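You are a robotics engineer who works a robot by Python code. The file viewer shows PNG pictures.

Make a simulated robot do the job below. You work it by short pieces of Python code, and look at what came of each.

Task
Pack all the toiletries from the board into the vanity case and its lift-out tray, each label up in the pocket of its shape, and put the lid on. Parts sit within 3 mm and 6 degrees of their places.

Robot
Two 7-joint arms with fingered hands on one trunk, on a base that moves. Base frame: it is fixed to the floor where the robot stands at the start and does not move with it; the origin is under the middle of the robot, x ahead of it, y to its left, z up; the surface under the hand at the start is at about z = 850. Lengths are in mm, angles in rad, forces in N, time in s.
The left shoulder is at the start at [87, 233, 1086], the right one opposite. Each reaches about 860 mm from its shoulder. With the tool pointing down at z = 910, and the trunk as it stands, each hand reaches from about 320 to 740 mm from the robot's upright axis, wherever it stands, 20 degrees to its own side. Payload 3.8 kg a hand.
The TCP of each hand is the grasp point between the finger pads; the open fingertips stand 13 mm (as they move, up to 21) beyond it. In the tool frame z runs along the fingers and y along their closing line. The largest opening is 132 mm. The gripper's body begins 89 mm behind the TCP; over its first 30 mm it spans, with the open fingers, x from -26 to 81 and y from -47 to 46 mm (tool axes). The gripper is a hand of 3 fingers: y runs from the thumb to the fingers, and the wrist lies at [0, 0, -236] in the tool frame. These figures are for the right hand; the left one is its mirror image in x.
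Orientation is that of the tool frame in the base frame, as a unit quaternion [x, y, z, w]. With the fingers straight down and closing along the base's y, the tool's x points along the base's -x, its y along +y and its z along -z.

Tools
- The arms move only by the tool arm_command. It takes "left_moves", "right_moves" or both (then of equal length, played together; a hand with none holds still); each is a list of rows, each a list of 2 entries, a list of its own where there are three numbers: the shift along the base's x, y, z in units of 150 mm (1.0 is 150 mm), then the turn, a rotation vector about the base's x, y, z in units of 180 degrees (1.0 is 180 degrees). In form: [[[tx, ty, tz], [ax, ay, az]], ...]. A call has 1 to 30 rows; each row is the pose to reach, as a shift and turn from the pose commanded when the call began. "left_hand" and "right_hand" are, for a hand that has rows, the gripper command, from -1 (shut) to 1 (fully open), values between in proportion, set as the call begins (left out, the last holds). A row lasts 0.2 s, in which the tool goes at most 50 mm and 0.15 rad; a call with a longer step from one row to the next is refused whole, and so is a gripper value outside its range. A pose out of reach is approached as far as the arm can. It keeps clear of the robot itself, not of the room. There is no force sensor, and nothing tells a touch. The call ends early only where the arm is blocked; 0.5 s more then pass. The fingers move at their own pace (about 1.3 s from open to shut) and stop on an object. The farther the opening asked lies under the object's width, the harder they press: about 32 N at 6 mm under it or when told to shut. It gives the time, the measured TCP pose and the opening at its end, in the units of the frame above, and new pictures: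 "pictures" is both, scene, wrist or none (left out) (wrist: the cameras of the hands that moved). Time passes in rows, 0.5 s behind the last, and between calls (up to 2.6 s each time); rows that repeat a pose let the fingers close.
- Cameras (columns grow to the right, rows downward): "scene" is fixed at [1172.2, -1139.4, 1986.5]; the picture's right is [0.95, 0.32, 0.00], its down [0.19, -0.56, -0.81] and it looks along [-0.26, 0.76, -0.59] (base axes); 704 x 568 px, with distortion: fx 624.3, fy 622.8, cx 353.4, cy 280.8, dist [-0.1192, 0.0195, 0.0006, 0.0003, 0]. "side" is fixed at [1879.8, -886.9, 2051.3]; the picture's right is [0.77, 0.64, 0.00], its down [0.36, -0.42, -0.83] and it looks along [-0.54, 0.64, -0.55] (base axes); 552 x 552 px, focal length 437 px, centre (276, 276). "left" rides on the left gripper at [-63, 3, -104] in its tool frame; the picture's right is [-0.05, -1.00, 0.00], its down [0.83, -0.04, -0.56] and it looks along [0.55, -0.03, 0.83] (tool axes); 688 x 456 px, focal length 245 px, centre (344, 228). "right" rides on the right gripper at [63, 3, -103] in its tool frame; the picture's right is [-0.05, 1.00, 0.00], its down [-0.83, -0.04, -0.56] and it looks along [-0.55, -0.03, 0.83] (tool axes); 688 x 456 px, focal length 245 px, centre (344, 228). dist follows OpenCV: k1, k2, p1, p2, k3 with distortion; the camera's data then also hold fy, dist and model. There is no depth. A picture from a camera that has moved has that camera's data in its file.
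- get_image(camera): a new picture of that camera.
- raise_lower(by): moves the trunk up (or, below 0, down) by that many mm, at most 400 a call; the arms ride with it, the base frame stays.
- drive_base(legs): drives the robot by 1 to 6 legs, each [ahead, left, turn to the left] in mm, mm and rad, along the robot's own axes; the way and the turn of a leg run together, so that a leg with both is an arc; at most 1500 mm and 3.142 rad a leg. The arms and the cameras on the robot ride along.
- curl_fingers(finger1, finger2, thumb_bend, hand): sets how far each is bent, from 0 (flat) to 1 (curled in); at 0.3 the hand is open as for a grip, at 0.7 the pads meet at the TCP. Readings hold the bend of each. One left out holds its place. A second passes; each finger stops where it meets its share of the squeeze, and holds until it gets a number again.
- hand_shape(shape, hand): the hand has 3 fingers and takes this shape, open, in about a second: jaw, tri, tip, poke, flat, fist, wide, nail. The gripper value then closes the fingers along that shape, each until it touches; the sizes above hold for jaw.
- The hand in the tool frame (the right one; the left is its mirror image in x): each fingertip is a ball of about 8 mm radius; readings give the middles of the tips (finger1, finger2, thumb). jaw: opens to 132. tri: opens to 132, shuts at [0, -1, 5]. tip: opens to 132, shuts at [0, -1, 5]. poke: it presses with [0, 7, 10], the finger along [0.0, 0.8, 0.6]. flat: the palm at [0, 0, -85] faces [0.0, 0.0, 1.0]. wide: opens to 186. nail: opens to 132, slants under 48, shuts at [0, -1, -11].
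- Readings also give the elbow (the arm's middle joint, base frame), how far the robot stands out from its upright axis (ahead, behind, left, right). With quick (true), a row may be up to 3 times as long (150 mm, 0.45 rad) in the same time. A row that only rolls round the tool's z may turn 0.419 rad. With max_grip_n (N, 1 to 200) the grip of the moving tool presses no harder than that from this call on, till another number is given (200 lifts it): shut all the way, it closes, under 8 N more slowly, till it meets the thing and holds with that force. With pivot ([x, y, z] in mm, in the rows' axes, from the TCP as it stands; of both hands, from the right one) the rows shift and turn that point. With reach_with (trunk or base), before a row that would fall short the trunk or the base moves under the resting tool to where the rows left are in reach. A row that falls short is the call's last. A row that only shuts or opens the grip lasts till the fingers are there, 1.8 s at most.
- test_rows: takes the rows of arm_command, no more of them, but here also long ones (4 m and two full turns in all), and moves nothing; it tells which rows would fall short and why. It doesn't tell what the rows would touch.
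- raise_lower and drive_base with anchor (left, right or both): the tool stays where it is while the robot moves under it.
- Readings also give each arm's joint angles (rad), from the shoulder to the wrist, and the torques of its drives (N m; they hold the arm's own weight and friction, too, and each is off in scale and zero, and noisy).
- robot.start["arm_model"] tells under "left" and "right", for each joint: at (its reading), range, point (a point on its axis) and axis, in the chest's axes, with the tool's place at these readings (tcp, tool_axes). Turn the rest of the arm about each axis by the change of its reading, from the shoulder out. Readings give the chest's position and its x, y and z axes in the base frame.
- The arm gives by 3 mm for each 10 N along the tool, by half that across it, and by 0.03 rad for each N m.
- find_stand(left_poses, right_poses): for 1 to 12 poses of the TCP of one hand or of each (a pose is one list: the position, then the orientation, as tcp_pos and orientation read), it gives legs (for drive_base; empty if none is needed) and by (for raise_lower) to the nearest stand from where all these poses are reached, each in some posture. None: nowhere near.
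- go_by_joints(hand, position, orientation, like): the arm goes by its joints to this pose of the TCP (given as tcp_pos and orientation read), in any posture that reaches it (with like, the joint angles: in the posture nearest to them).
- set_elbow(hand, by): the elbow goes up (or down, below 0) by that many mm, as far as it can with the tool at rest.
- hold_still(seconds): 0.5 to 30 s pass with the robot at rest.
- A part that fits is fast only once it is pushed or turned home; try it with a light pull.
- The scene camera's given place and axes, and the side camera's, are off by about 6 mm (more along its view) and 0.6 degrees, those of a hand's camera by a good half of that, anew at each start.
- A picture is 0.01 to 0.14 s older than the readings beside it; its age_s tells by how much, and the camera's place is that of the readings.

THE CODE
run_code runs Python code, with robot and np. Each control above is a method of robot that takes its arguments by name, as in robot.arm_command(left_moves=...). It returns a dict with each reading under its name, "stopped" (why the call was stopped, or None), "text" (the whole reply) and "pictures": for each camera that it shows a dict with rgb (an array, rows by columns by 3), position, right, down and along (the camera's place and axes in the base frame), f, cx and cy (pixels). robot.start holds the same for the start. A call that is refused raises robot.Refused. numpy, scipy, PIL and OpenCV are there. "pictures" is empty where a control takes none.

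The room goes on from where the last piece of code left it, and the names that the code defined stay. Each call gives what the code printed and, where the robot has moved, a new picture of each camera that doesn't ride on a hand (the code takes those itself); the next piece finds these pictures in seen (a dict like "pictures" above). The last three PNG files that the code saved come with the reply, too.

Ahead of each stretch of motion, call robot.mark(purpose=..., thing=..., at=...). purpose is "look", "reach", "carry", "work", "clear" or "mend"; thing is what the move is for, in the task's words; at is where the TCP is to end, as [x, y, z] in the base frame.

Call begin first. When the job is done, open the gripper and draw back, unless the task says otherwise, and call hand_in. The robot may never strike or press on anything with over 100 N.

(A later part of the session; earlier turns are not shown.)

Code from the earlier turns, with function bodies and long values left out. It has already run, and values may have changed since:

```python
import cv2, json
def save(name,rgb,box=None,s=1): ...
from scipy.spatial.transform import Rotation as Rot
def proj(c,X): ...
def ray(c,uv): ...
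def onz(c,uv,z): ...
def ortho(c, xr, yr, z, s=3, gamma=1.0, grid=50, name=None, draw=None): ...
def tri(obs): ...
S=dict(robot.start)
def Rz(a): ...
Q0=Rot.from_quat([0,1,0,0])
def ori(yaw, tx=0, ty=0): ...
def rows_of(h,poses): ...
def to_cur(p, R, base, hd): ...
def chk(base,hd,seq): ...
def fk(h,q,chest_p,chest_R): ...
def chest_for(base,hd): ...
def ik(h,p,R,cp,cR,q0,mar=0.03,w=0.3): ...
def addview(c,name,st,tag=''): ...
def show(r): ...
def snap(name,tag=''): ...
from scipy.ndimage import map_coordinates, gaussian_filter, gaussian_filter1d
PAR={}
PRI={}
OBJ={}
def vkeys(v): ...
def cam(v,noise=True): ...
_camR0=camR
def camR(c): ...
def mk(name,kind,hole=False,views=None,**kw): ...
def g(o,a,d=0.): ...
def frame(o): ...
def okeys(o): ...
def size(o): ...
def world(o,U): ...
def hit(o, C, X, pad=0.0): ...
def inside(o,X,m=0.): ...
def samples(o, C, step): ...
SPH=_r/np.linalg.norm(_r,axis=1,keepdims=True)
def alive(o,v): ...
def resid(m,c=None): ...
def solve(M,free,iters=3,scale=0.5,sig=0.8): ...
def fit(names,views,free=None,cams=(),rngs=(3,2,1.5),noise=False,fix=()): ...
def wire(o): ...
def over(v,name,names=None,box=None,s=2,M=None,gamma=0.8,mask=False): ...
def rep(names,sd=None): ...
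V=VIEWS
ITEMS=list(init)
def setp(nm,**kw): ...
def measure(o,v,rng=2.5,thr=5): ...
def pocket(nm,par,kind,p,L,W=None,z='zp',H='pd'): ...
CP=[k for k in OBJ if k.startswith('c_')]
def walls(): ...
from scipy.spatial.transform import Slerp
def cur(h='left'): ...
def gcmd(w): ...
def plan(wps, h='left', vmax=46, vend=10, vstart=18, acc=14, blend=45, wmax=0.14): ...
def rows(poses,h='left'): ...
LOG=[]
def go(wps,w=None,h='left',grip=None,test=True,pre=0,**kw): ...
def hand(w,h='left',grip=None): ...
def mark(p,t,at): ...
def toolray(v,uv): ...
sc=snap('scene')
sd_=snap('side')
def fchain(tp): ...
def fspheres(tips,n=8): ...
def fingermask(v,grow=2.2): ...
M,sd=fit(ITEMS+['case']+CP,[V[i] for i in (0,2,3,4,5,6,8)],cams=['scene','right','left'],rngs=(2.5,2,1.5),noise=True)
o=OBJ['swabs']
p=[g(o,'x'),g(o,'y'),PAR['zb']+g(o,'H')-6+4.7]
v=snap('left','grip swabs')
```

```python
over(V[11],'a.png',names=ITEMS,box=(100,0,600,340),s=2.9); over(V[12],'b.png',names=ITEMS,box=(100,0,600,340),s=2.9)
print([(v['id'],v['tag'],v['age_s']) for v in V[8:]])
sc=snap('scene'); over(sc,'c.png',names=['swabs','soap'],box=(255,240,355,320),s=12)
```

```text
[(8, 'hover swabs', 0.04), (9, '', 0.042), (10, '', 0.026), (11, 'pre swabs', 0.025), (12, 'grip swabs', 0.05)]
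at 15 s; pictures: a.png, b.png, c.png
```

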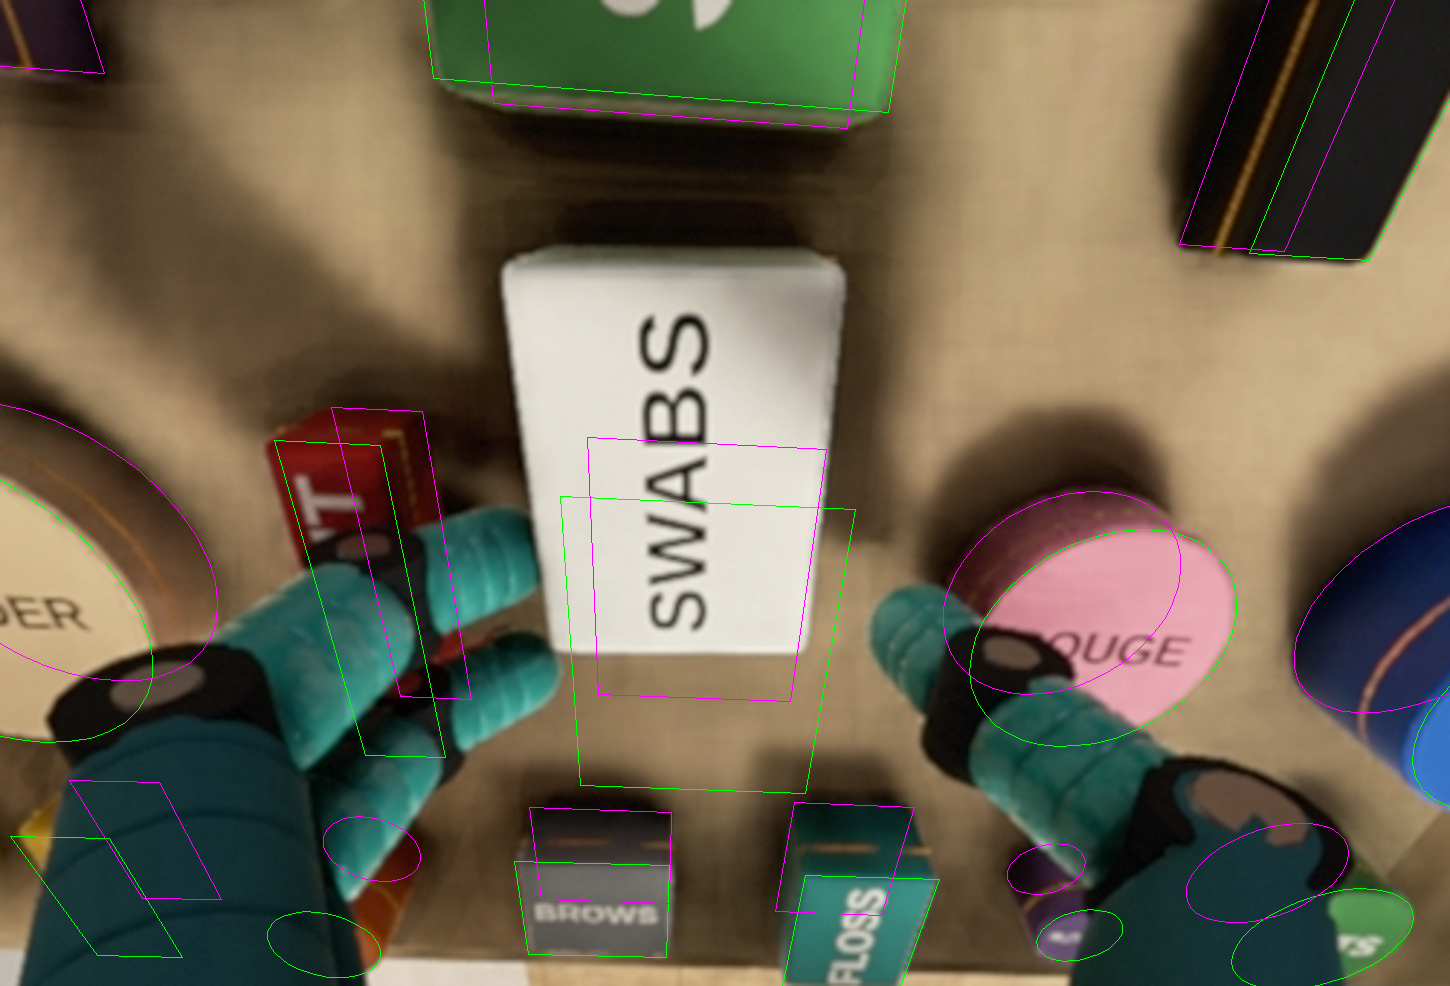

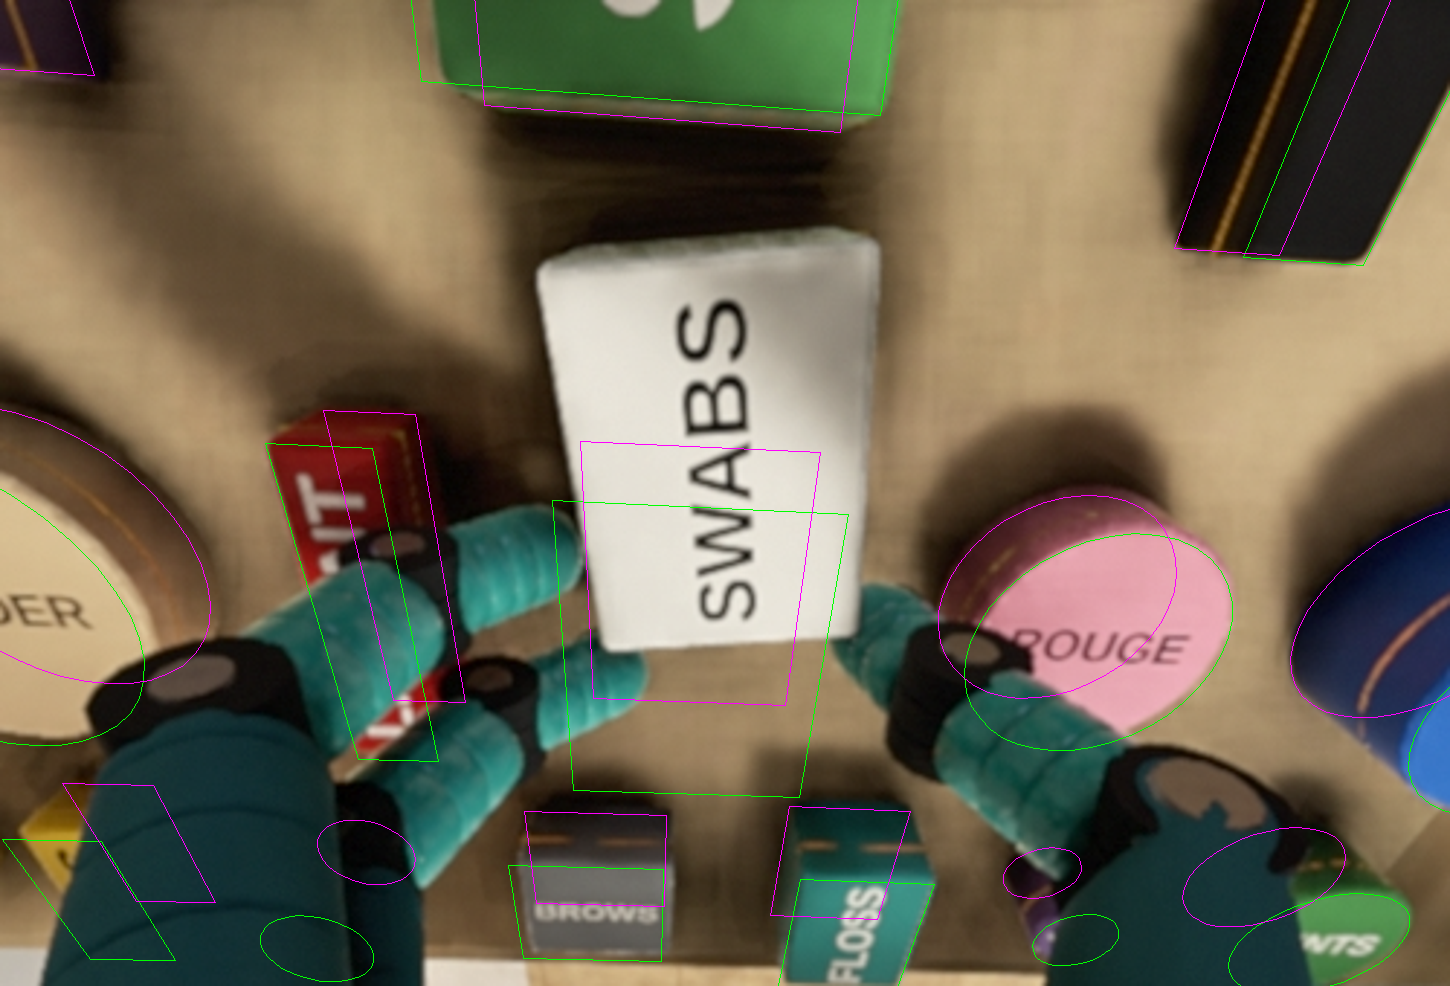

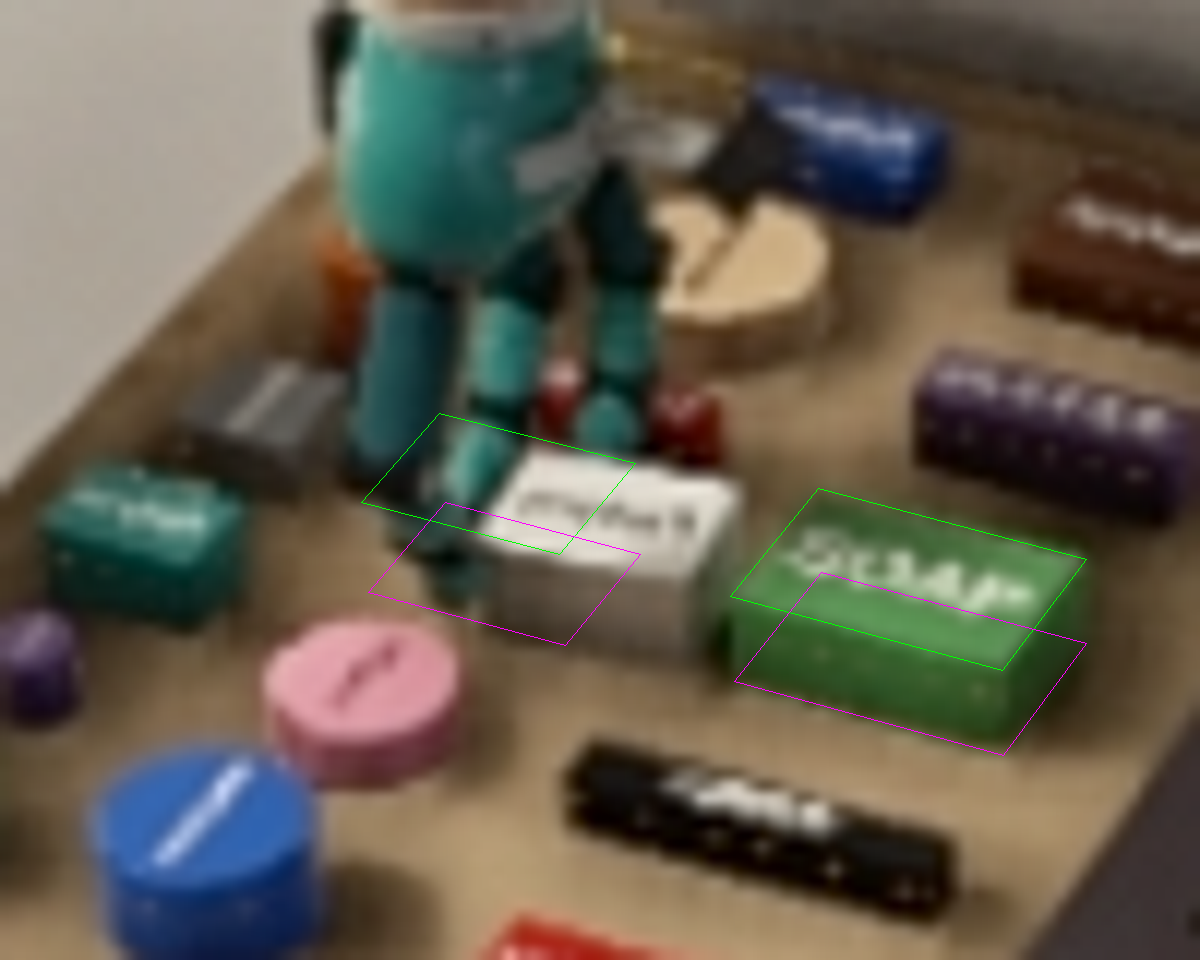

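```python
def relocate(nm,t0,**kw):
    # the thing has moved: keep the old record for old views
    o=OBJ[nm]; old=dict(o); old['k']=dict(o['k']); old['name']=f"{nm}@{t0}"; old['t1']=min(o['t1'],t0-1); OBJ[old['name']]=old
    o['k']=dict(o['k']); o['t0']=t0; o['t1']=1e9
    for a in('x','y','yaw'):
        if a in o['k']: k=f'{nm}.{t0}.{a}'; PAR[k]=kw.get(a,PAR[o['k'][a]]); o['k'][a]=k
    return o
def sdist(o,X):
    R,t=frame(o); s=size(o); x=(X-t)@R; dz=np.abs(x[:,2]-s[2]/2)-s[2]/2
    if o['kind']=='cyl': q=np.c_[np.hypot(x[:,0],x[:,1])-s[0],dz]
    else: q=np.c_[np.abs(x[:,0])-s[0],np.abs(x[:,1])-s[1],dz]
    return np.linalg.norm(np.maximum(q,0),axis=1)+np.minimum(q.max(1),0)
def tips_for(w): a=w/2+8; return [[-12,a,5],[12,a,5],[0,-a,4]]
def clearance(poses,tips,skip=(),lim=8):
    sp_=fspheres(tips); res={}
    for p,R in poses:
        X=R.apply(sp_[:,:3])+p
        for o in OBJ.values():
            if o['hole'] or o.get('ghost') or o['t1']<1e8 or o['name'] in skip: continue
            d=(sdist(o,X)-sp_[:,3]).min(); res[o['name']]=min(res.get(o['name'],1e9),d)
    return {k:round(float(d),1) for k,d in res.items() if d<lim}
def vfit(v,names):
    # pose error of one view, from things that stand still
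    M,sd=fit(names,[v],free=vkeys(v)[6:],rngs=(3,2,1.5)); return np.array([PAR[k] for k in vkeys(v)[6:]]).round(2)
others=[k for k in ITEMS if k!='swabs']
print(vfit(V[11],others),vfit(V[12],others))
for v in V[8:13]:
    if 'tcp' in v: print(v['tcp'],v['q'],v['position'],v['along'])
relocate('swabs',11); relocate('swabs',12); OBJ['swabs@12']['t0']=11
for nm,v,cs in [('swabs@12',V[11],[(552,652),(803,652),(845,272),(503,267)]),('swabs',V[12],[(603,651),(858,636),(879,245),(537,270)])]:
    X=onz(cam(v),np.array(cs)/2.9+[100,0],PAR['zb']+28.3); c=X.mean(0); d=X[2]+X[3]-X[0]-X[1]
    setp(nm,x=c[0],y=c[1],yaw=np.degrees(np.arctan2(d[1],d[0])))
    M,sd=fit([nm],[v],free=[OBJ[nm]['k'][a] for a in('x','y','yaw')]); rep([nm],sd)
o=OBJ['swabs']; tgt=([g(o,'x'),g(o,'y'),883.5],ori(g(o,'yaw')))
print(clearance(plan([tgt]),tips_for(55)))
over(V[12],'b.png',names=ITEMS,box=(100,0,600,340),s=2.9,M=M)
```

```text
[ 0.16 -0.03 -0.66  0.02 -0.06 -0.04] [-0.32  0.21 -0.5  -0.09 -0.03  0.16]
[513.2 233.6 951. ] [ 0.036  0.999  0.001 -0.002] [ 577.6  231.1 1055.3] [-0.5569  0.0149 -0.8304]
[514.4 232.9 883.3] [ 0.037  0.999 -0.001  0.002] [577.5 230.7 986.4] [-0.5499  0.0089 -0.8352]
[514.4 233.  883.8] [ 0.036  0.999 -0.001  0.004] [577.7 229.6 985.7] [-0.5489  0.0086 -0.8359]
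swabs@12  x=543.7(0.0) y=236.2(0.0) z=857.3 yaw=-2.2(0.1) L=55.8 W=42.0 H=28.3
swabs     x=544.9(0.1) y=228.7(0.0) z=857.3 yaw=2.6(0.2) L=55.8 W=42.0 H=28.3
{'tint': 5.0, 'swabs': 2.9, 'rouge': 7.3}
at 15 s; pictures: b.png
```

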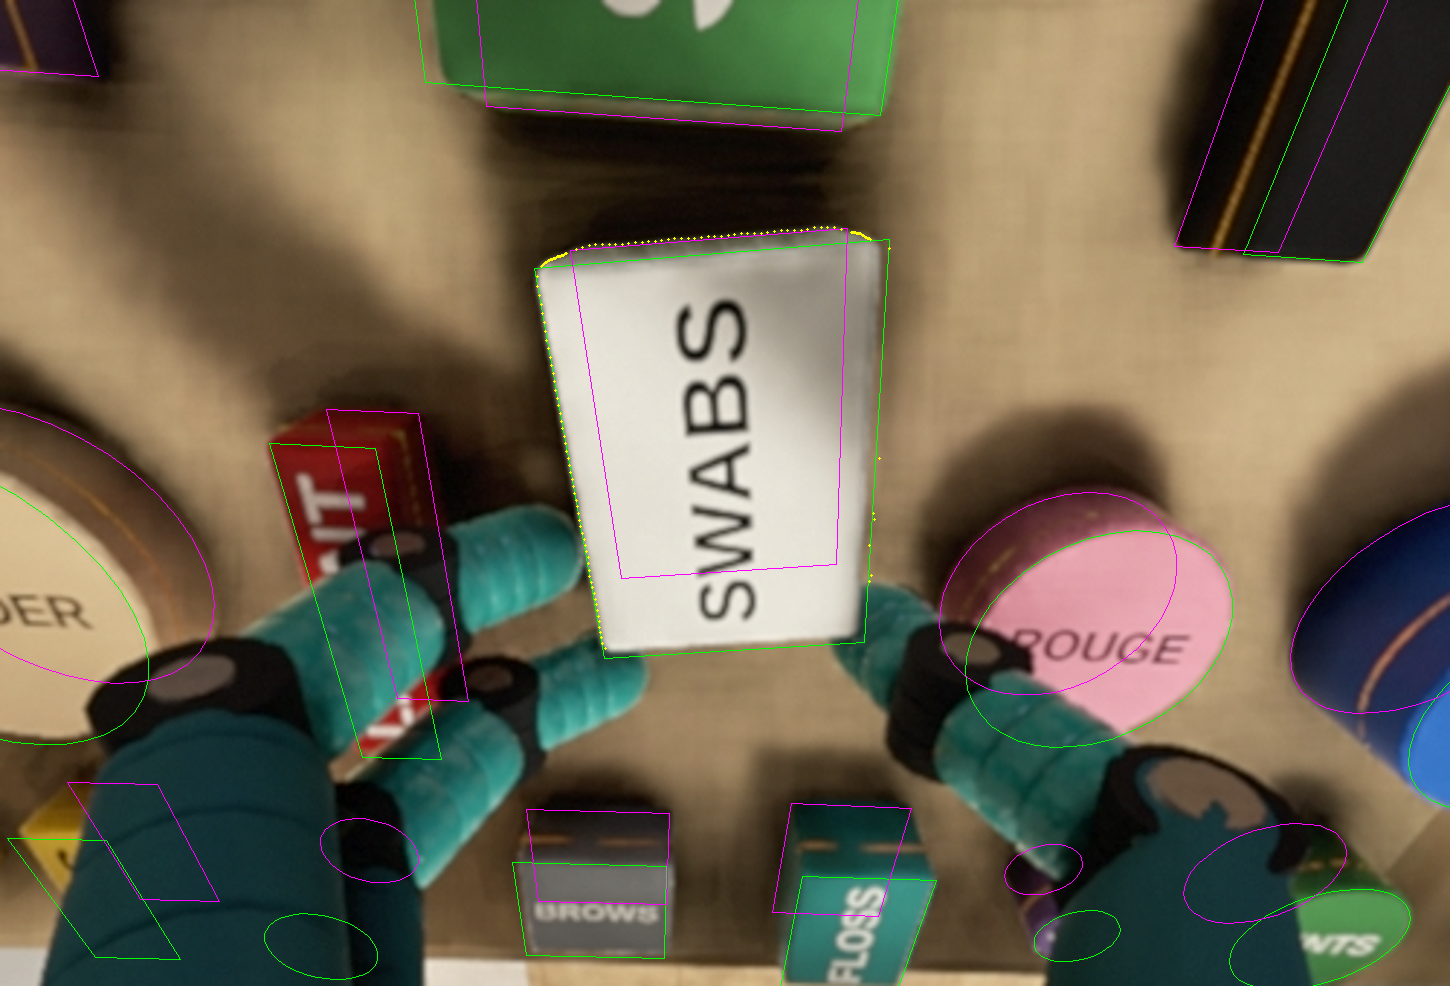

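```python
for k in list(PRI):
    if k[0]=='v' and k[1].isdigit(): PRI[k]=(0.,0.45 if int(k[-1])<3 else 0.15); PAR[k]=0.
def vkeys(v):
    ks=[f"{v['name']}.c{i}" for i in range(6)]
    if v['name'] in('left','right'):
        for i in range(6):
            k=f"v{v['id']}.{i}"
            if k not in PAR: PAR[k]=0.; PRI[k]=(0.,0.45 if i<3 else 0.15)
            ks.append(k)
    return ks
def vnoise(v):
    e=np.array([PAR[k] for k in vkeys(v)[6:]]); return e[:3],cv2.Rodrigues(np.radians(e[3:]))[0]
def toolpose(v):
    t,E=vnoise(v); return v['tcp']+t,Rot.from_matrix(E)*Rot.from_quat(v['q'])
def cam(v,noise=True):
    ks=vkeys(v); d=np.array([PAR[k] for k in ks[:6]])
    if '_R' not in v: v['_R']=camR(v)
    R=v['_R']; p=np.asarray(v['position'])+R.T@d[:3]
    R2=cv2.Rodrigues(np.radians(d[3:]))[0].T@R
    if len(ks)>6 and noise:
        t,E=vnoise(v); p=v['tcp']+t+E@(p-v['tcp']); R2=R2@E.T
    c={k:v[k] for k in('f','cx','cy','fy','dist','rgb') if k in v}
    c.update(position=p,right=R2[0],down=R2[1],along=R2[2],_R=R2); return c
def fingermask(v,grow=2.2):
    m=np.zeros(v['rgb'].shape[:2],np.uint8)
    if 'tips' not in v: return m
    R=Rot.from_quat(v['q']).as_matrix(); c=cam(v,False)
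    for s in fspheres(v['tips'],14):
        uv=proj(c,(s[:3]+(s[3]+grow*(1 if s[2]>-5 else 1.6))*SPH)@R.T+v['tcp']); uv=uv[np.abs(uv).max(1)<3000]
        if len(uv)>3: cv2.fillConvexPoly(m,cv2.convexHull(uv.astype(np.int32)),1)
    m[390:]=1
    return m
def meas(h='left'): return np.array(S[h+'_tcp_pos'],float),Rot.from_quat(S[h+'_orientation'])
EST={h:meas(h) for h in('left','right')}
def cur(h='left'): return EST[h]
def blend_est(h,p,R,k):
    pm,Rm=meas(h); EST[h]=(p+k*(pm-p),Rot.from_rotvec(k*(Rm*R.inv()).as_rotvec())*R)
def go(wps,w=None,h='left',grip=None,test=True,pre=0,post=0,k=0.4,**kw):
    poses=[cur(h)]*pre+plan(wps,h,**kw); poses+=[poses[-1]]*post; rw=rows(poses,h)
    assert len(rw)<=30,len(rw)
    if test:
        t=robot.test_rows(**{h+'_moves':rw})['text']
        if not t.startswith('every row'): raise RuntimeError(t)
    a={h+'_moves':rw}
    if w is not None: a[h+'_hand']=gcmd(w)
    if grip: a['max_grip_n']=grip
    r=robot.arm_command(**a); S.update(r); p,R=meas(h); LOG.append((S['t'],p,S[h+'_grip_width'],S[h+'_fingertips']))
    blend_est(h,*poses[-1],1 if r['stopped'] else k)
    print(f"t={S['t']} rows={len(rw)} tcp={p} err={(p-poses[-1][0]).round(1)} rot={np.degrees((R*poses[-1][1].inv()).as_rotvec()).round(2)} w={S[h+'_grip_width']} tips={S[h+'_fingertips']} stop={r['stopped']}")
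    if r['stopped']: raise RuntimeError(r['text'])
    return r
def hand(w,h='left',grip=None):
    a={h+'_moves':[[[0,0,0],[0,0,0]]],h+'_hand':gcmd(w)}
    if grip: a['max_grip_n']=grip
    r=robot.arm_command(**a); S.update(r); LOG.append((S['t'],meas(h)[0],S[h+'_grip_width'],S[h+'_fingertips']))
    print(f"t={S['t']} tcp={S[h+'_tcp_pos']} w={S[h+'_grip_width']} tips={S[h+'_fingertips']} bend={S[h+'_bend']} stop={r['stopped']}")
tgt=([544.5,229.3,883.0],ori(2.6))
mark('mend','swabs',tgt[0])
go([tgt],w=55,pre=2,vmax=14,vend=6)
v=snap('left','pre swabs 2'); over(v,'a.png',names=ITEMS,box=(100,0,600,340),s=2.9)
```

```text
t=16.5 rows=5 tcp=[546.2 227.5 882.8] err=[ 1.7 -1.8 -0.2] rot=[-0.12  0.23  0.04] w=55.1 tips=[[-12.4, 34.5, 5.0], [11.5, 34.7, 4.1], [0.1, -36.7, 4.2]] stop=None
at 17 s; pictures: scene, side, a.png
```

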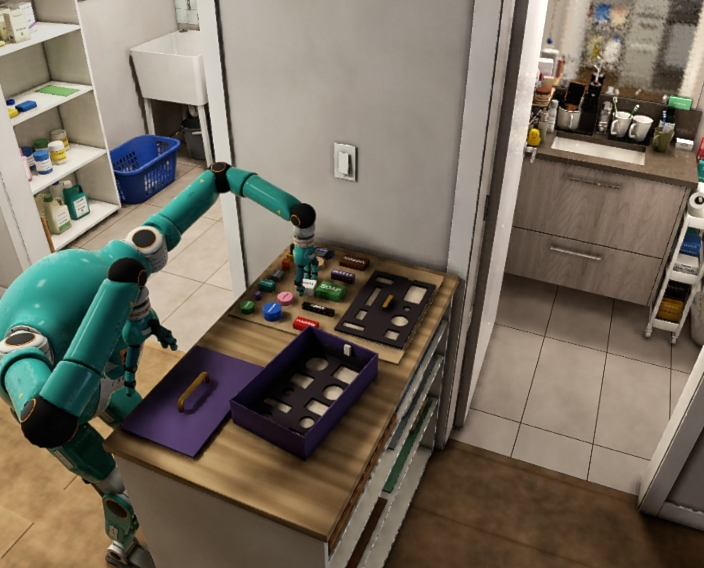

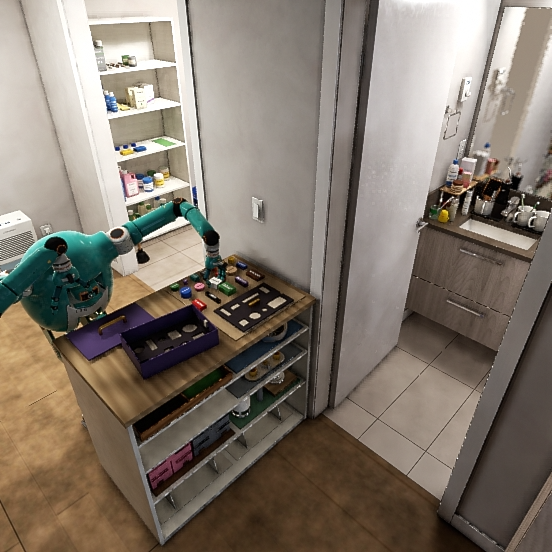

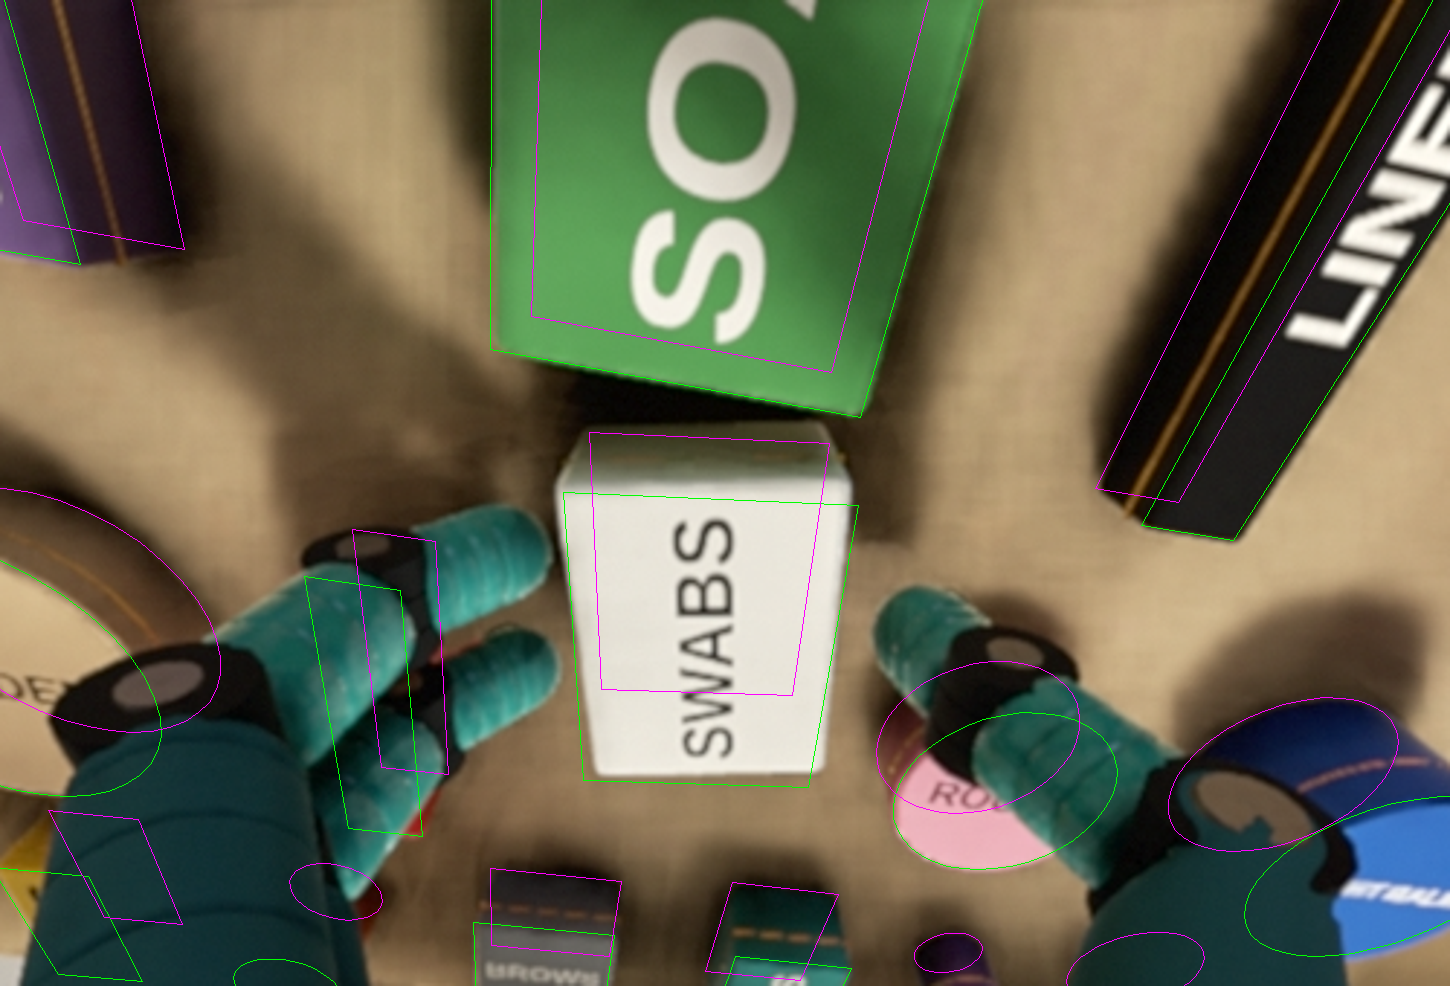

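```python
lv=[v for v in V if v['name']=='left']
CT_R=Rot.concatenate([Rot.from_quat(v['q']).inv()*Rot.from_matrix(camR(v).T) for v in lv]).mean()
CT_p=np.mean([Rot.from_quat(v['q']).inv().apply(v['position']-v['tcp']) for v in lv],0)
print(CT_p,[ (Rot.from_quat(v['q']).inv().apply(v['position']-v['tcp'])).round(2) for v in lv])
def toolpose(v):
    t,E=vnoise(v); Rt=Rot.from_matrix(camR(v).T)*CT_R.inv(); p=np.asarray(v['position'])-Rt.apply(CT_p)
    return v['tcp']+t+E@(p-v['tcp']),Rot.from_matrix(E)*Rt
def virt(v):
    if '_virt' not in v:
        Rm=(Q0*CT_R).as_matrix().T
        v['_virt']=dict(name='left',id=10000+v['id'],rgb=v['rgb'],f=v['f'],cx=v['cx'],cy=v['cy'],position=Q0.apply(CT_p),right=Rm[0],down=Rm[1],along=Rm[2],tcp=np.zeros(3),q=Q0.as_quat(),tips=v['tips'])
    return v['_virt']
def opose(o): R,t=frame(o); return t,Rot.from_matrix(R)
def set_pose(o,t,R):
    Rm=R.as_matrix(); zz=Rm[:,2]; ax=np.cross([0,0,1],zz); rv=ax/max(np.linalg.norm(ax),1e-12)*np.arccos(np.clip(zz[2],-1,1))
    Y=Rot.from_rotvec(rv).inv()*R; setp(o['name'],x=t[0],y=t[1],z=t[2],yaw=np.degrees(Y.as_rotvec()[2]),rx=np.degrees(rv[0]),ry=np.degrees(rv[1]))
def take(nm,v):
    # view v: just closed, the thing still stands on the board
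    o=OBJ[nm]; rest=[k for k in ITEMS if k!=nm and OBJ[k]['t1']>1e8 and not OBJ[k].get('placed')]
    e=vfit(v,rest) if rest else 0
    relocate(nm,v['id']); fr=[o['k'][a] for a in('x','y','yaw') if a in o['k']]
    M,sd=fit([nm],[v],free=fr,rngs=(9,6,4,2.5,1.5)); o['t1']=v['id']
    pt,Rt=toolpose(v); Hh=Rt*Q0.inv(); t,R=opose(o)
    kw=dict(L=o['k']['L'],H=o['k']['H']); 
    if o['kind']=='box': kw['W']=o['k']['W']
    h=mk('h_'+nm,o['kind'],x=0,y=0,z=0,yaw=0,rx=0,ry=0,**kw); h['t0']=10000+v['id']; h['t1']=20000; h['white']=o.get('white')
    for k in OBJ:
        if k.startswith('h_') and k!='h_'+nm: OBJ[k]['t1']=min(OBJ[k]['t1'],h['t0']-1)
    set_pose(h,Hh.inv().apply(t-pt),Hh.inv()*R)
    if o['kind']=='cyl': setp(h['name'],yaw=0)
    h['ref']=np.array([g(h,a) for a in POSE]); h['fit0']=hfit(h,v); 
    print('view err',e,'in hand',h['ref'].round(2),'6dof',h['fit0'].round(2)); setp(h['name'],**dict(zip(POSE,h['ref'])))
    return M
POSE=('x','y','z','yaw','rx','ry')
def hfit(h,v,rngs=(4,2.5,1.5)):
    for a,val,s in zip(POSE,h['ref'],(1,1,0.4,2,1.0,1.0)): PRI[h['k'][a]]=(val,s)
    h['M'],sd=fit([h['name']],[virt(v)],free=[h['k'][a] for a in POSE if not(a=='yaw' and h['kind']=='cyl')],rngs=rngs)
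    return np.array([g(h,a) for a in POSE])
def maskheld(v,h):
    c=cam(virt(v)); uv=np.vstack([proj(c,w) for w in wire(h)]); m=np.zeros(v['rgb'].shape[:2],np.uint8)
    cv2.fillConvexPoly(m,cv2.convexHull(uv.astype(np.int32)),1); m=cv2.dilate(m,np.ones((7,7),np.uint8))
    v['_m']=fingermask(v)|m; v['_im']=np.stack([gaussian_filter(255*(v['rgb'][...,i]/255.)**0.8,0.5) for i in range(3)],-1)
def tcp_for(h,t,R):
    # TCP pose that puts the held thing's bottom centre at t with orientation R
    th,Rh=opose(h); Hh=R*Rh.inv(); return np.asarray(t)-Hh.apply(th),Hh*Q0
def clearance(poses,tips,skip=(),lim=8):
    sp_=fspheres(tips); res={}
    for p,R in poses:
        X=R.apply(sp_[:,:3])+p
        for o in OBJ.values():
            if o['hole'] or o.get('ghost') or o['t1']<1e8 or o['name'] in skip or o['name'].startswith('h_'): continue
            d=(sdist(o,X)-sp_[:,3]).min(); res[o['name']]=min(res.get(o['name'],1e9),d)
    return {k:round(float(d),1) for k,d in res.items() if d<lim}
OBJ['swabs']['t1']=12
relocate('swabs',14)
mark('mend','swabs',cur()[0])
hand(0,grip=12)
v=snap('left','grip swabs'); M=take('swabs',v); over(v,'a.png',names=['swabs'],box=(170,90,520,320),s=4,M=M)
```

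```text
[ -63.49840659    2.16619342 -103.00888759] [array([ -63.19,    3.93, -102.7 ]), array([ -63.31,    0.56, -102.9 ]), array([ -63.99,    2.34, -104.56]), array([ -63.51,    2.28, -102.85]), array([ -64.2 ,    0.99, -101.39]), array([ -62.79,    2.9 , -103.66])]
t=18.0 tcp=[545.8, 227.7, 882.8] w=37.3 tips=[[-12.1, 26.6, 4.5], [11.9, 26.3, 5.5], [0.2, -28.3, 4.0]] bend=[0.58, 0.59, 0.59] stop=None
view err [ 0.11  0.11 -0.53  0.1   0.    0.05] in hand [  2.69  -1.1  -25.79   2.82  -0.03  -0.3 ] 6dof [  2.2   -1.43 -26.52   2.77  -0.4   -0.08]
at 18 s; pictures: scene, side, a.png
```

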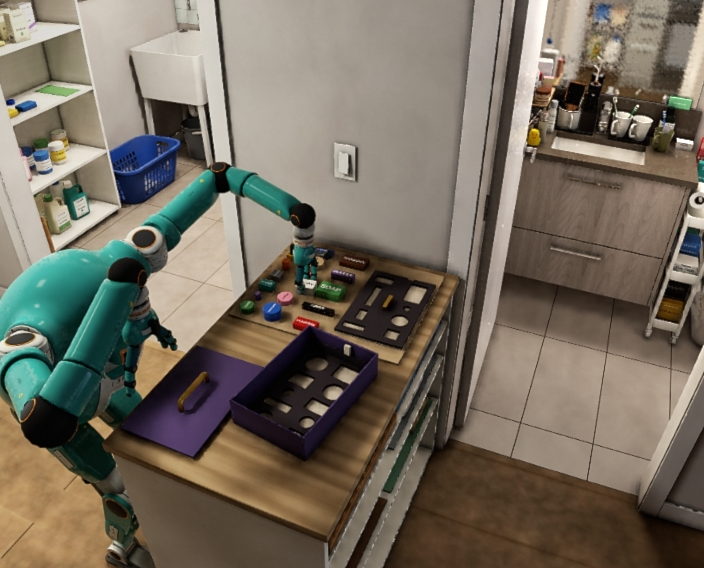

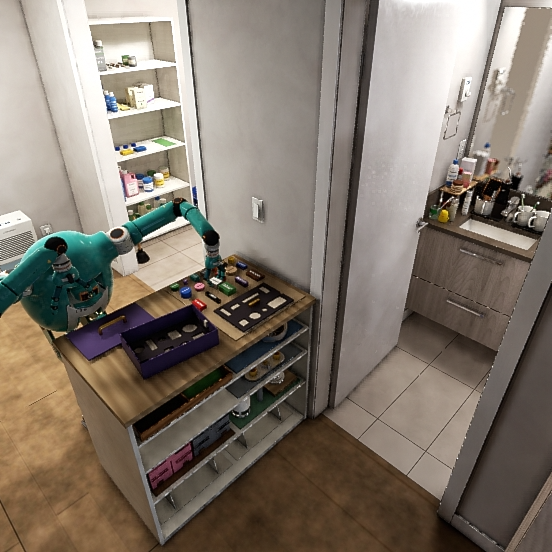

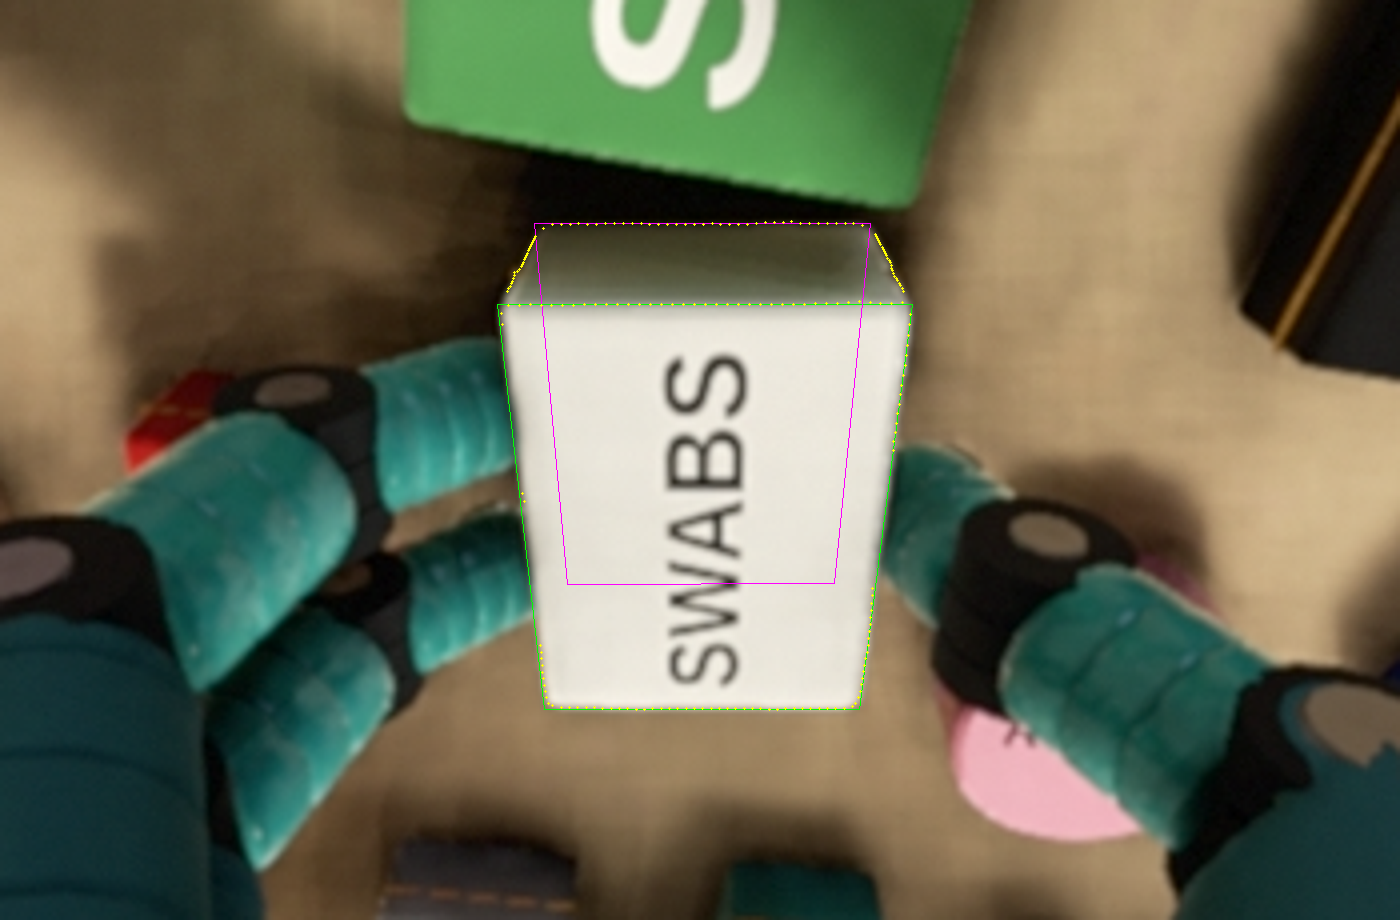

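```python
for v in V:
    if v['name']=='left': print(v['id'],np.degrees((Rot.from_quat(v['q']).inv()*Rot.from_matrix(_camR0(v).T)*CT_R.inv()).as_rotvec()).round(2),Rot.from_quat(v['q']).inv().apply(v['position']-v['tcp']).round(1))
h=OBJ['h_swabs']; tp,Rp=opose(OBJ['c_swabs'])
p,R=tcp_for(h,tp+[0,0,62],Rp); p0,R0=cur()
wps=[((p0[0],p0[1]-5,985),R0,60),((p[0],p[1],990),R,45),(p,R)]
ps=plan(wps); print(p,clearance(ps,S['left_fingertips'],lim=15)); print(np.array([q for q,_ in ps]).round())
```

```text
2 [ 0.05 -0.02 -0.1 ] [ -63.2    3.9 -102.7]
4 [-0.12  0.02 -0.08] [ -63.3    0.6 -102.9]
8 [-0.03 -0.08  0.14] [ -64.     2.3 -104.6]
11 [ 0.07 -0.12 -0.06] [ -63.5    2.3 -102.8]
12 [ 0.05  0.04 -0.01] [ -64.2    1.  -101.4]
14 [-0.02  0.15  0.12] [ -62.8    2.9 -103.7]
15 [0.07 0.08 0.18] [ -62.7    3.  -103.8]
[ 676.87293921 -124.28408544  942.6831376 ] {}
[[ 545.  228.  899.]
 [ 545.  226.  929.]
 [ 550.  212.  968.]
 [ 564.  174.  985.]
 [ 580.  132.  986.]
 [ 596.   90.  987.]
 [ 612.   47.  988.]
 [ 628.    5.  988.]
 [ 644.  -37.  989.]
 [ 659.  -76.  989.]
 [ 670. -107.  988.]
 [ 676. -123.  969.]
 [ 677. -124.  952.]
 [ 677. -124.  943.]]
at 18 s; pictures: none, as the robot has not moved
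```

```python
for k in list(PRI):
    if k[0]=='v' and k[1].isdigit() and int(k[-1])<3: PRI[k]=(0.,0.7)
def vkeys(v):
    ks=[f"{v['name']}.c{i}" for i in range(6)]
    if v['name'] in('left','right'):
        for i in range(6):
            k=f"v{v['id']}.{i}"
            if k not in PAR: PAR[k]=0.; PRI[k]=(0.,0.7 if i<3 else 0.15)
            ks.append(k)
    return ks
mark('carry','swabs',p)
go(wps)
v=snap('left','over swabs'); maskheld(v,h); print(v['id'],hfit(h,v).round(2),h['fit0'].round(2))
over(v,'a.png',names=CP+['case','w0','w1','w2','w3'],s=2.1,gamma=0.6); over(virt(v),'b.png',names=['h_swabs'],box=(170,40,520,320),s=4,M=h['M'],gamma=0.6)
```

```text
t=21.2 rows=14 tcp=[ 676.6 -120.6  940.9] err=[-0.3  3.7 -1.8] rot=[0.16 0.03 0.24] w=37.3 tips=[[-12.1, 26.6, 4.5], [11.9, 26.3, 5.5], [0.2, -27.1, 4.1]] stop=None
16 [  2.31  -1.36 -26.29   2.63  -0.17  -0.37] [  2.2   -1.43 -26.52   2.77  -0.4   -0.08]
at 21 s; pictures: scene, side, a.png, b.png
```

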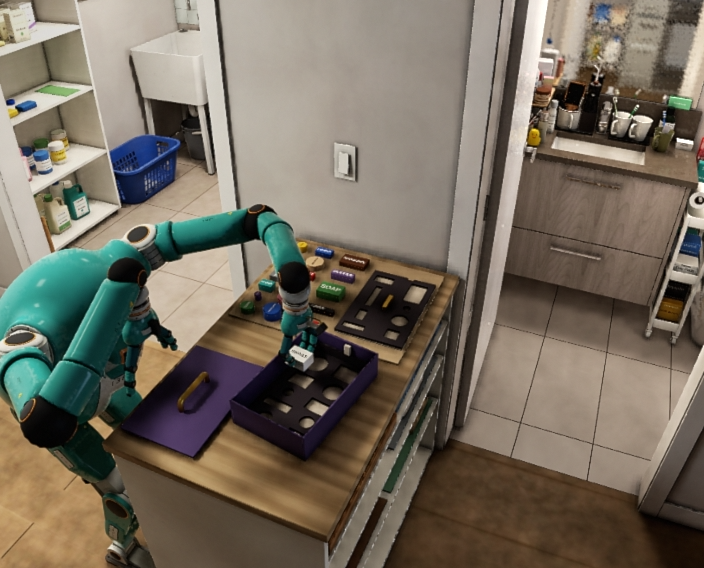

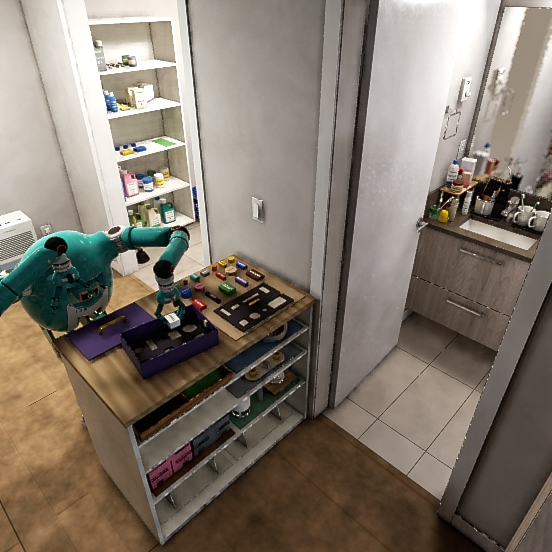

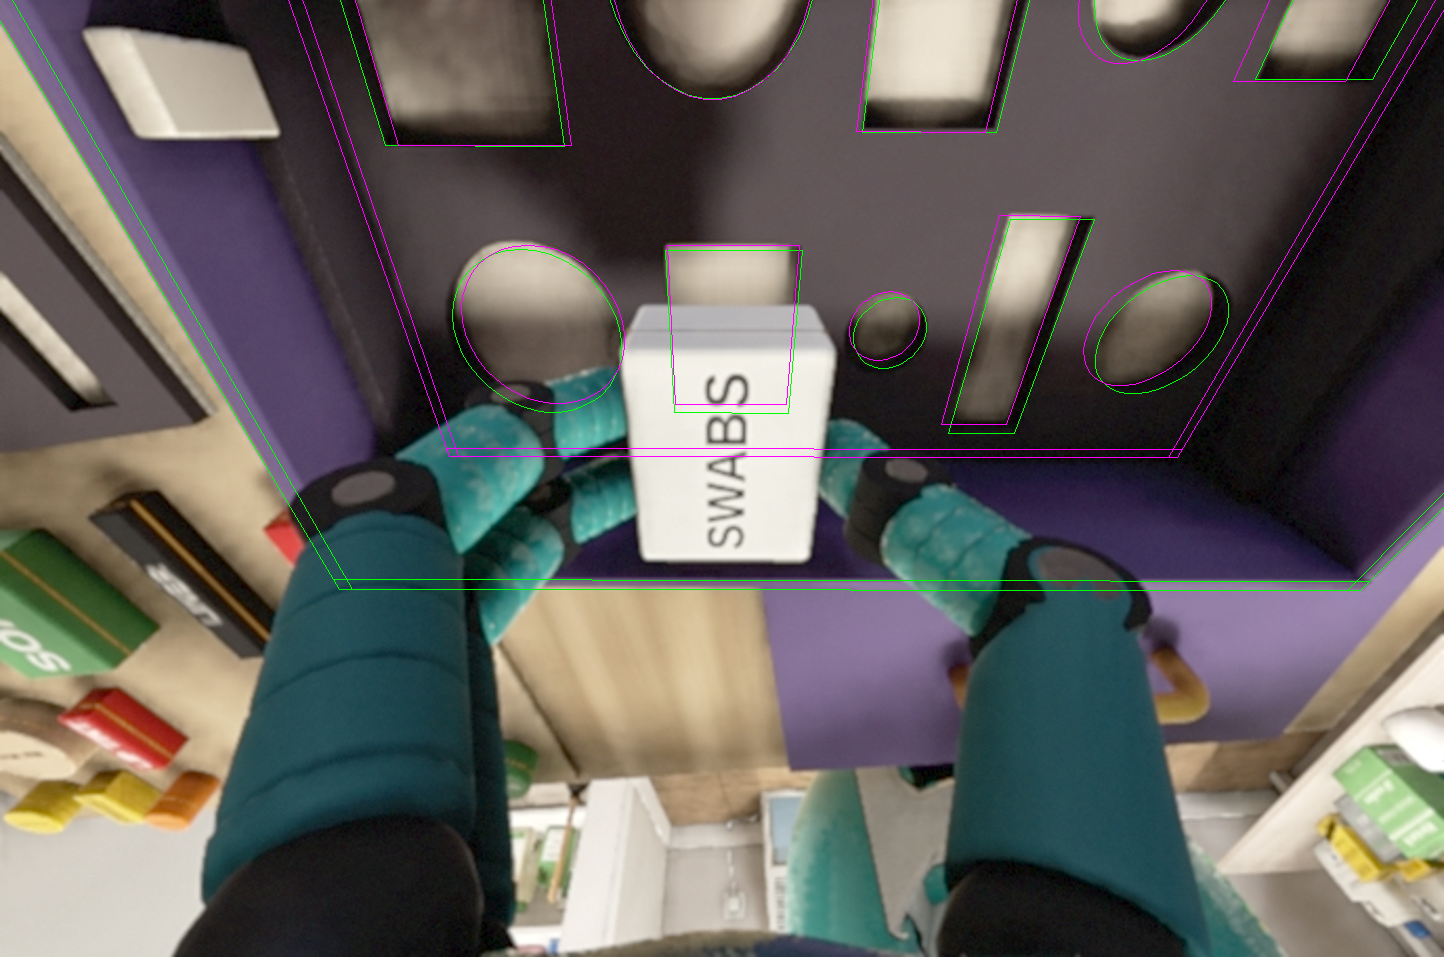

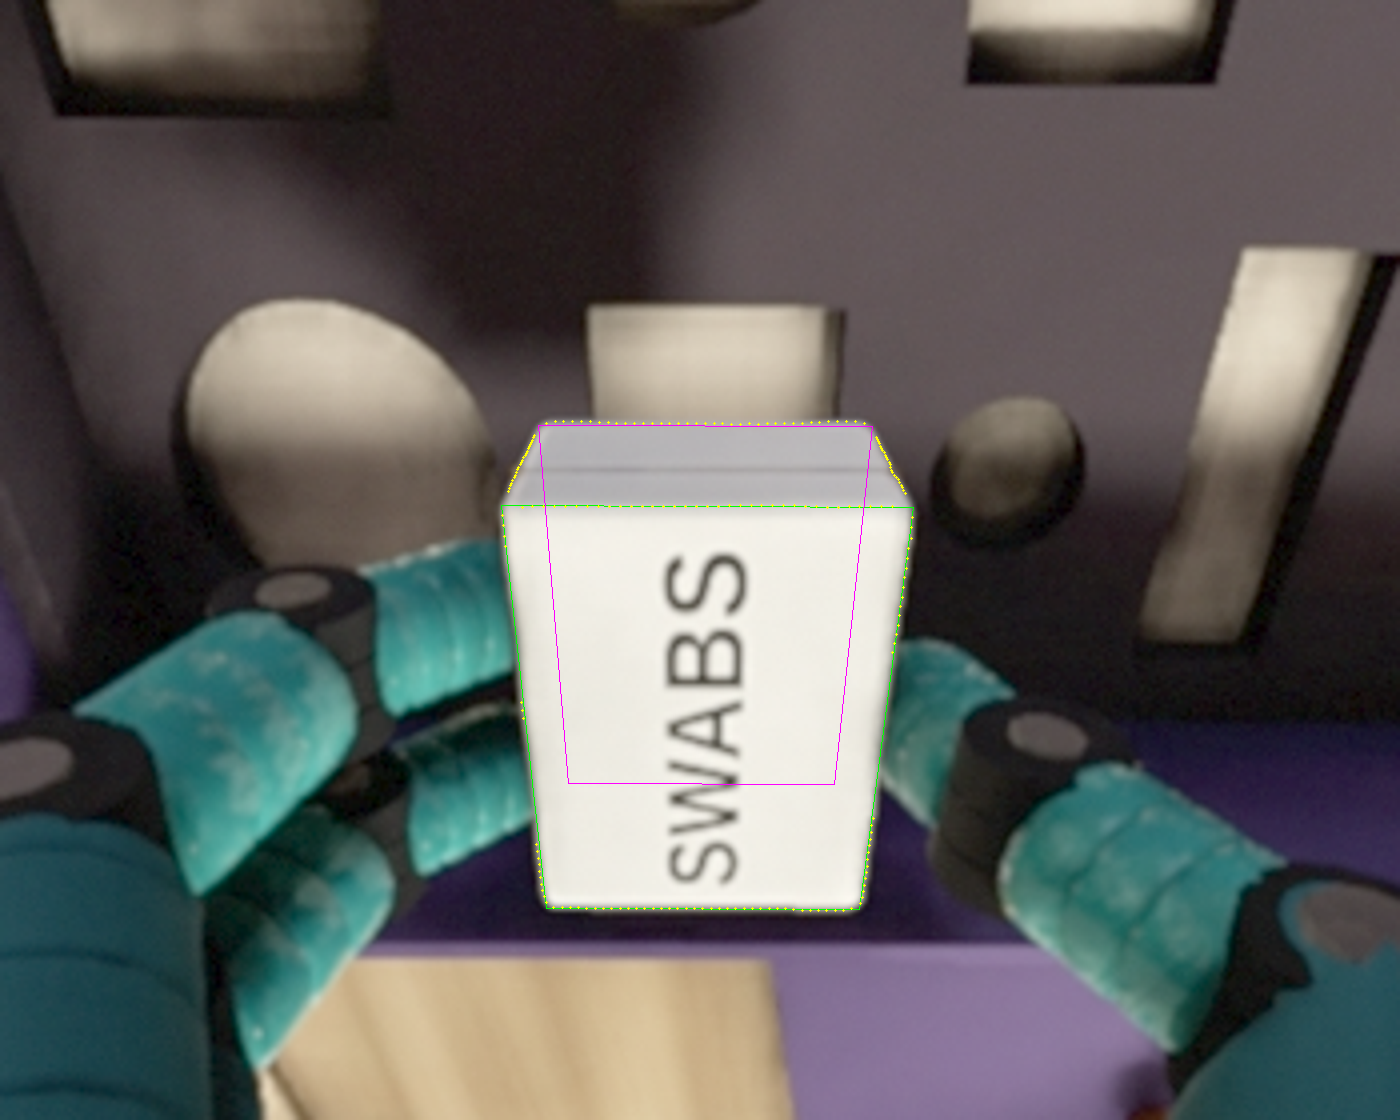

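```python
def snap(name,tag=''):
    r=robot.get_image(camera=name); v=addview(r['pictures'][name],name,S,tag)
    return v
v2=snap('left','over swabs 2'); maskheld(v2,h); print(V[16]['position'],v2['position'],toolpose(V[16])[0],toolpose(v2)[0],S['left_tcp_pos'])
print(robot.get_image(camera='left')['text'])
ALL=lambda: [k for k in OBJ if not k.startswith(('h_','w')) and k not in('tray',) and '@' not in k and k!='swabs']
GV=[V[i] for i in (0,2,3,4,5,6,8,11,14,16)]
M,sd=fit(ALL(),GV,cams=['scene','right','left'],rngs=(3,2,1.5),noise=True); walls()
rep(['case']+CP,sd); print({k:round(float(v),2) for k,v in PAR.items() if 'left.c' in k or k in('zb','zt')})
for v in GV:
    if v['name']=='left': print(v['id'],np.round([PAR[k] for k in vkeys(v)[6:]],2),(toolpose(v)[0]-v['tcp']).round(1))
over(V[16],'a.png',names=CP+['case'],box=(30,0,688,300),s=2.3,gamma=0.6,M=M)
```

```text
[ 738.8 -136.7 1044.6] [ 738.8 -136.7 1044.6] [ 676.3935261  -121.28112403  942.05605217] [ 676.3935261  -121.28112403  942.05605217] [676.6, -120.6, 940.9]
taken
case      x=717.4(1.3) y=-172.3(1.3) z=849.4(1.4) yaw=-12.6(0.1) L=209.4(0.6) W=319.2(0.5) H=78.4(0.4)
c_powder  x=-46.7(0.3) y=106.1(0.2) z=5.5(0.4) L=59.8(0.3) H=7.7(0.2) W=59.8(0.3)
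c_swabs   x=-46.9(0.3) y=36.8(0.2) z=5.5(0.4) L=58.6(0.3) H=7.7(0.2) W=44.1(0.3)
c_orange  x=-44.8(0.3) y=-18.7(0.3) z=5.5(0.4) L=24.7(0.4) H=7.7(0.2) W=24.7(0.4)
c_buffer  x=-46.8(0.3) y=-62.6(0.2) z=5.5(0.4) L=76.0(0.3) H=7.7(0.2) W=26.2(0.2)
c_mints   x=-46.7(0.3) y=-114.6(0.3) z=5.5(0.4) L=42.6(0.3) H=7.7(0.2) W=42.6(0.3)
c_soap    x=47.8(0.7) y=111.9(0.3) z=5.5(0.4) L=76.0(1.2) H=7.7(0.2) W=51.8(0.4)
c_night   x=48.0(0.6) y=43.2(0.5) z=5.5(0.4) L=53.5(0.8) H=7.7(0.2) W=53.5(0.8)
c_plasters x=47.6(0.5) y=-18.9(0.2) z=5.5(0.4) L=68.6(0.9) H=7.7(0.2) W=38.2(0.2)
c_balm    x=47.0(0.4) y=-71.8(0.3) z=5.5(0.4) L=36.1(0.5) H=7.7(0.2) W=36.1(0.5)
c_floss   x=48.3(0.6) y=-121.6(0.3) z=5.5(0.4) L=44.7(1.1) H=7.7(0.2) W=31.8(0.3)
{'left.c0': -0.46, 'left.c1': -3.28, 'left.c2': 2.92, 'left.c3': -0.35, 'left.c4': 0.15, 'left.c5': 0.03, 'zb': 856.93, 'zt': 849.42}
2 [-0.03 -0.79  0.85 -0.13  0.05 -0.05] [-0.3  0.8  0.5]
4 [-0.04  0.89  0.28 -0.01 -0.07 -0.03] [-0.2 -0.6  0.2]
8 [ 0.24 -0.15 -1.12 -0.03  0.1   0.05] [0.9 0.2 0.3]
11 [ 0.32 -0.14  0.29  0.03  0.02 -0.01] [ 0.5 -0.2 -0. ]
14 [-0.1   0.4  -0.84 -0.01  0.    0.08] [-1.1  1.2 -0. ]
16 [-0.41 -0.09  0.22  0.12 -0.02 -0.03] [-0.6 -0.8  1.4]
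at 21 s; pictures: a.png
```

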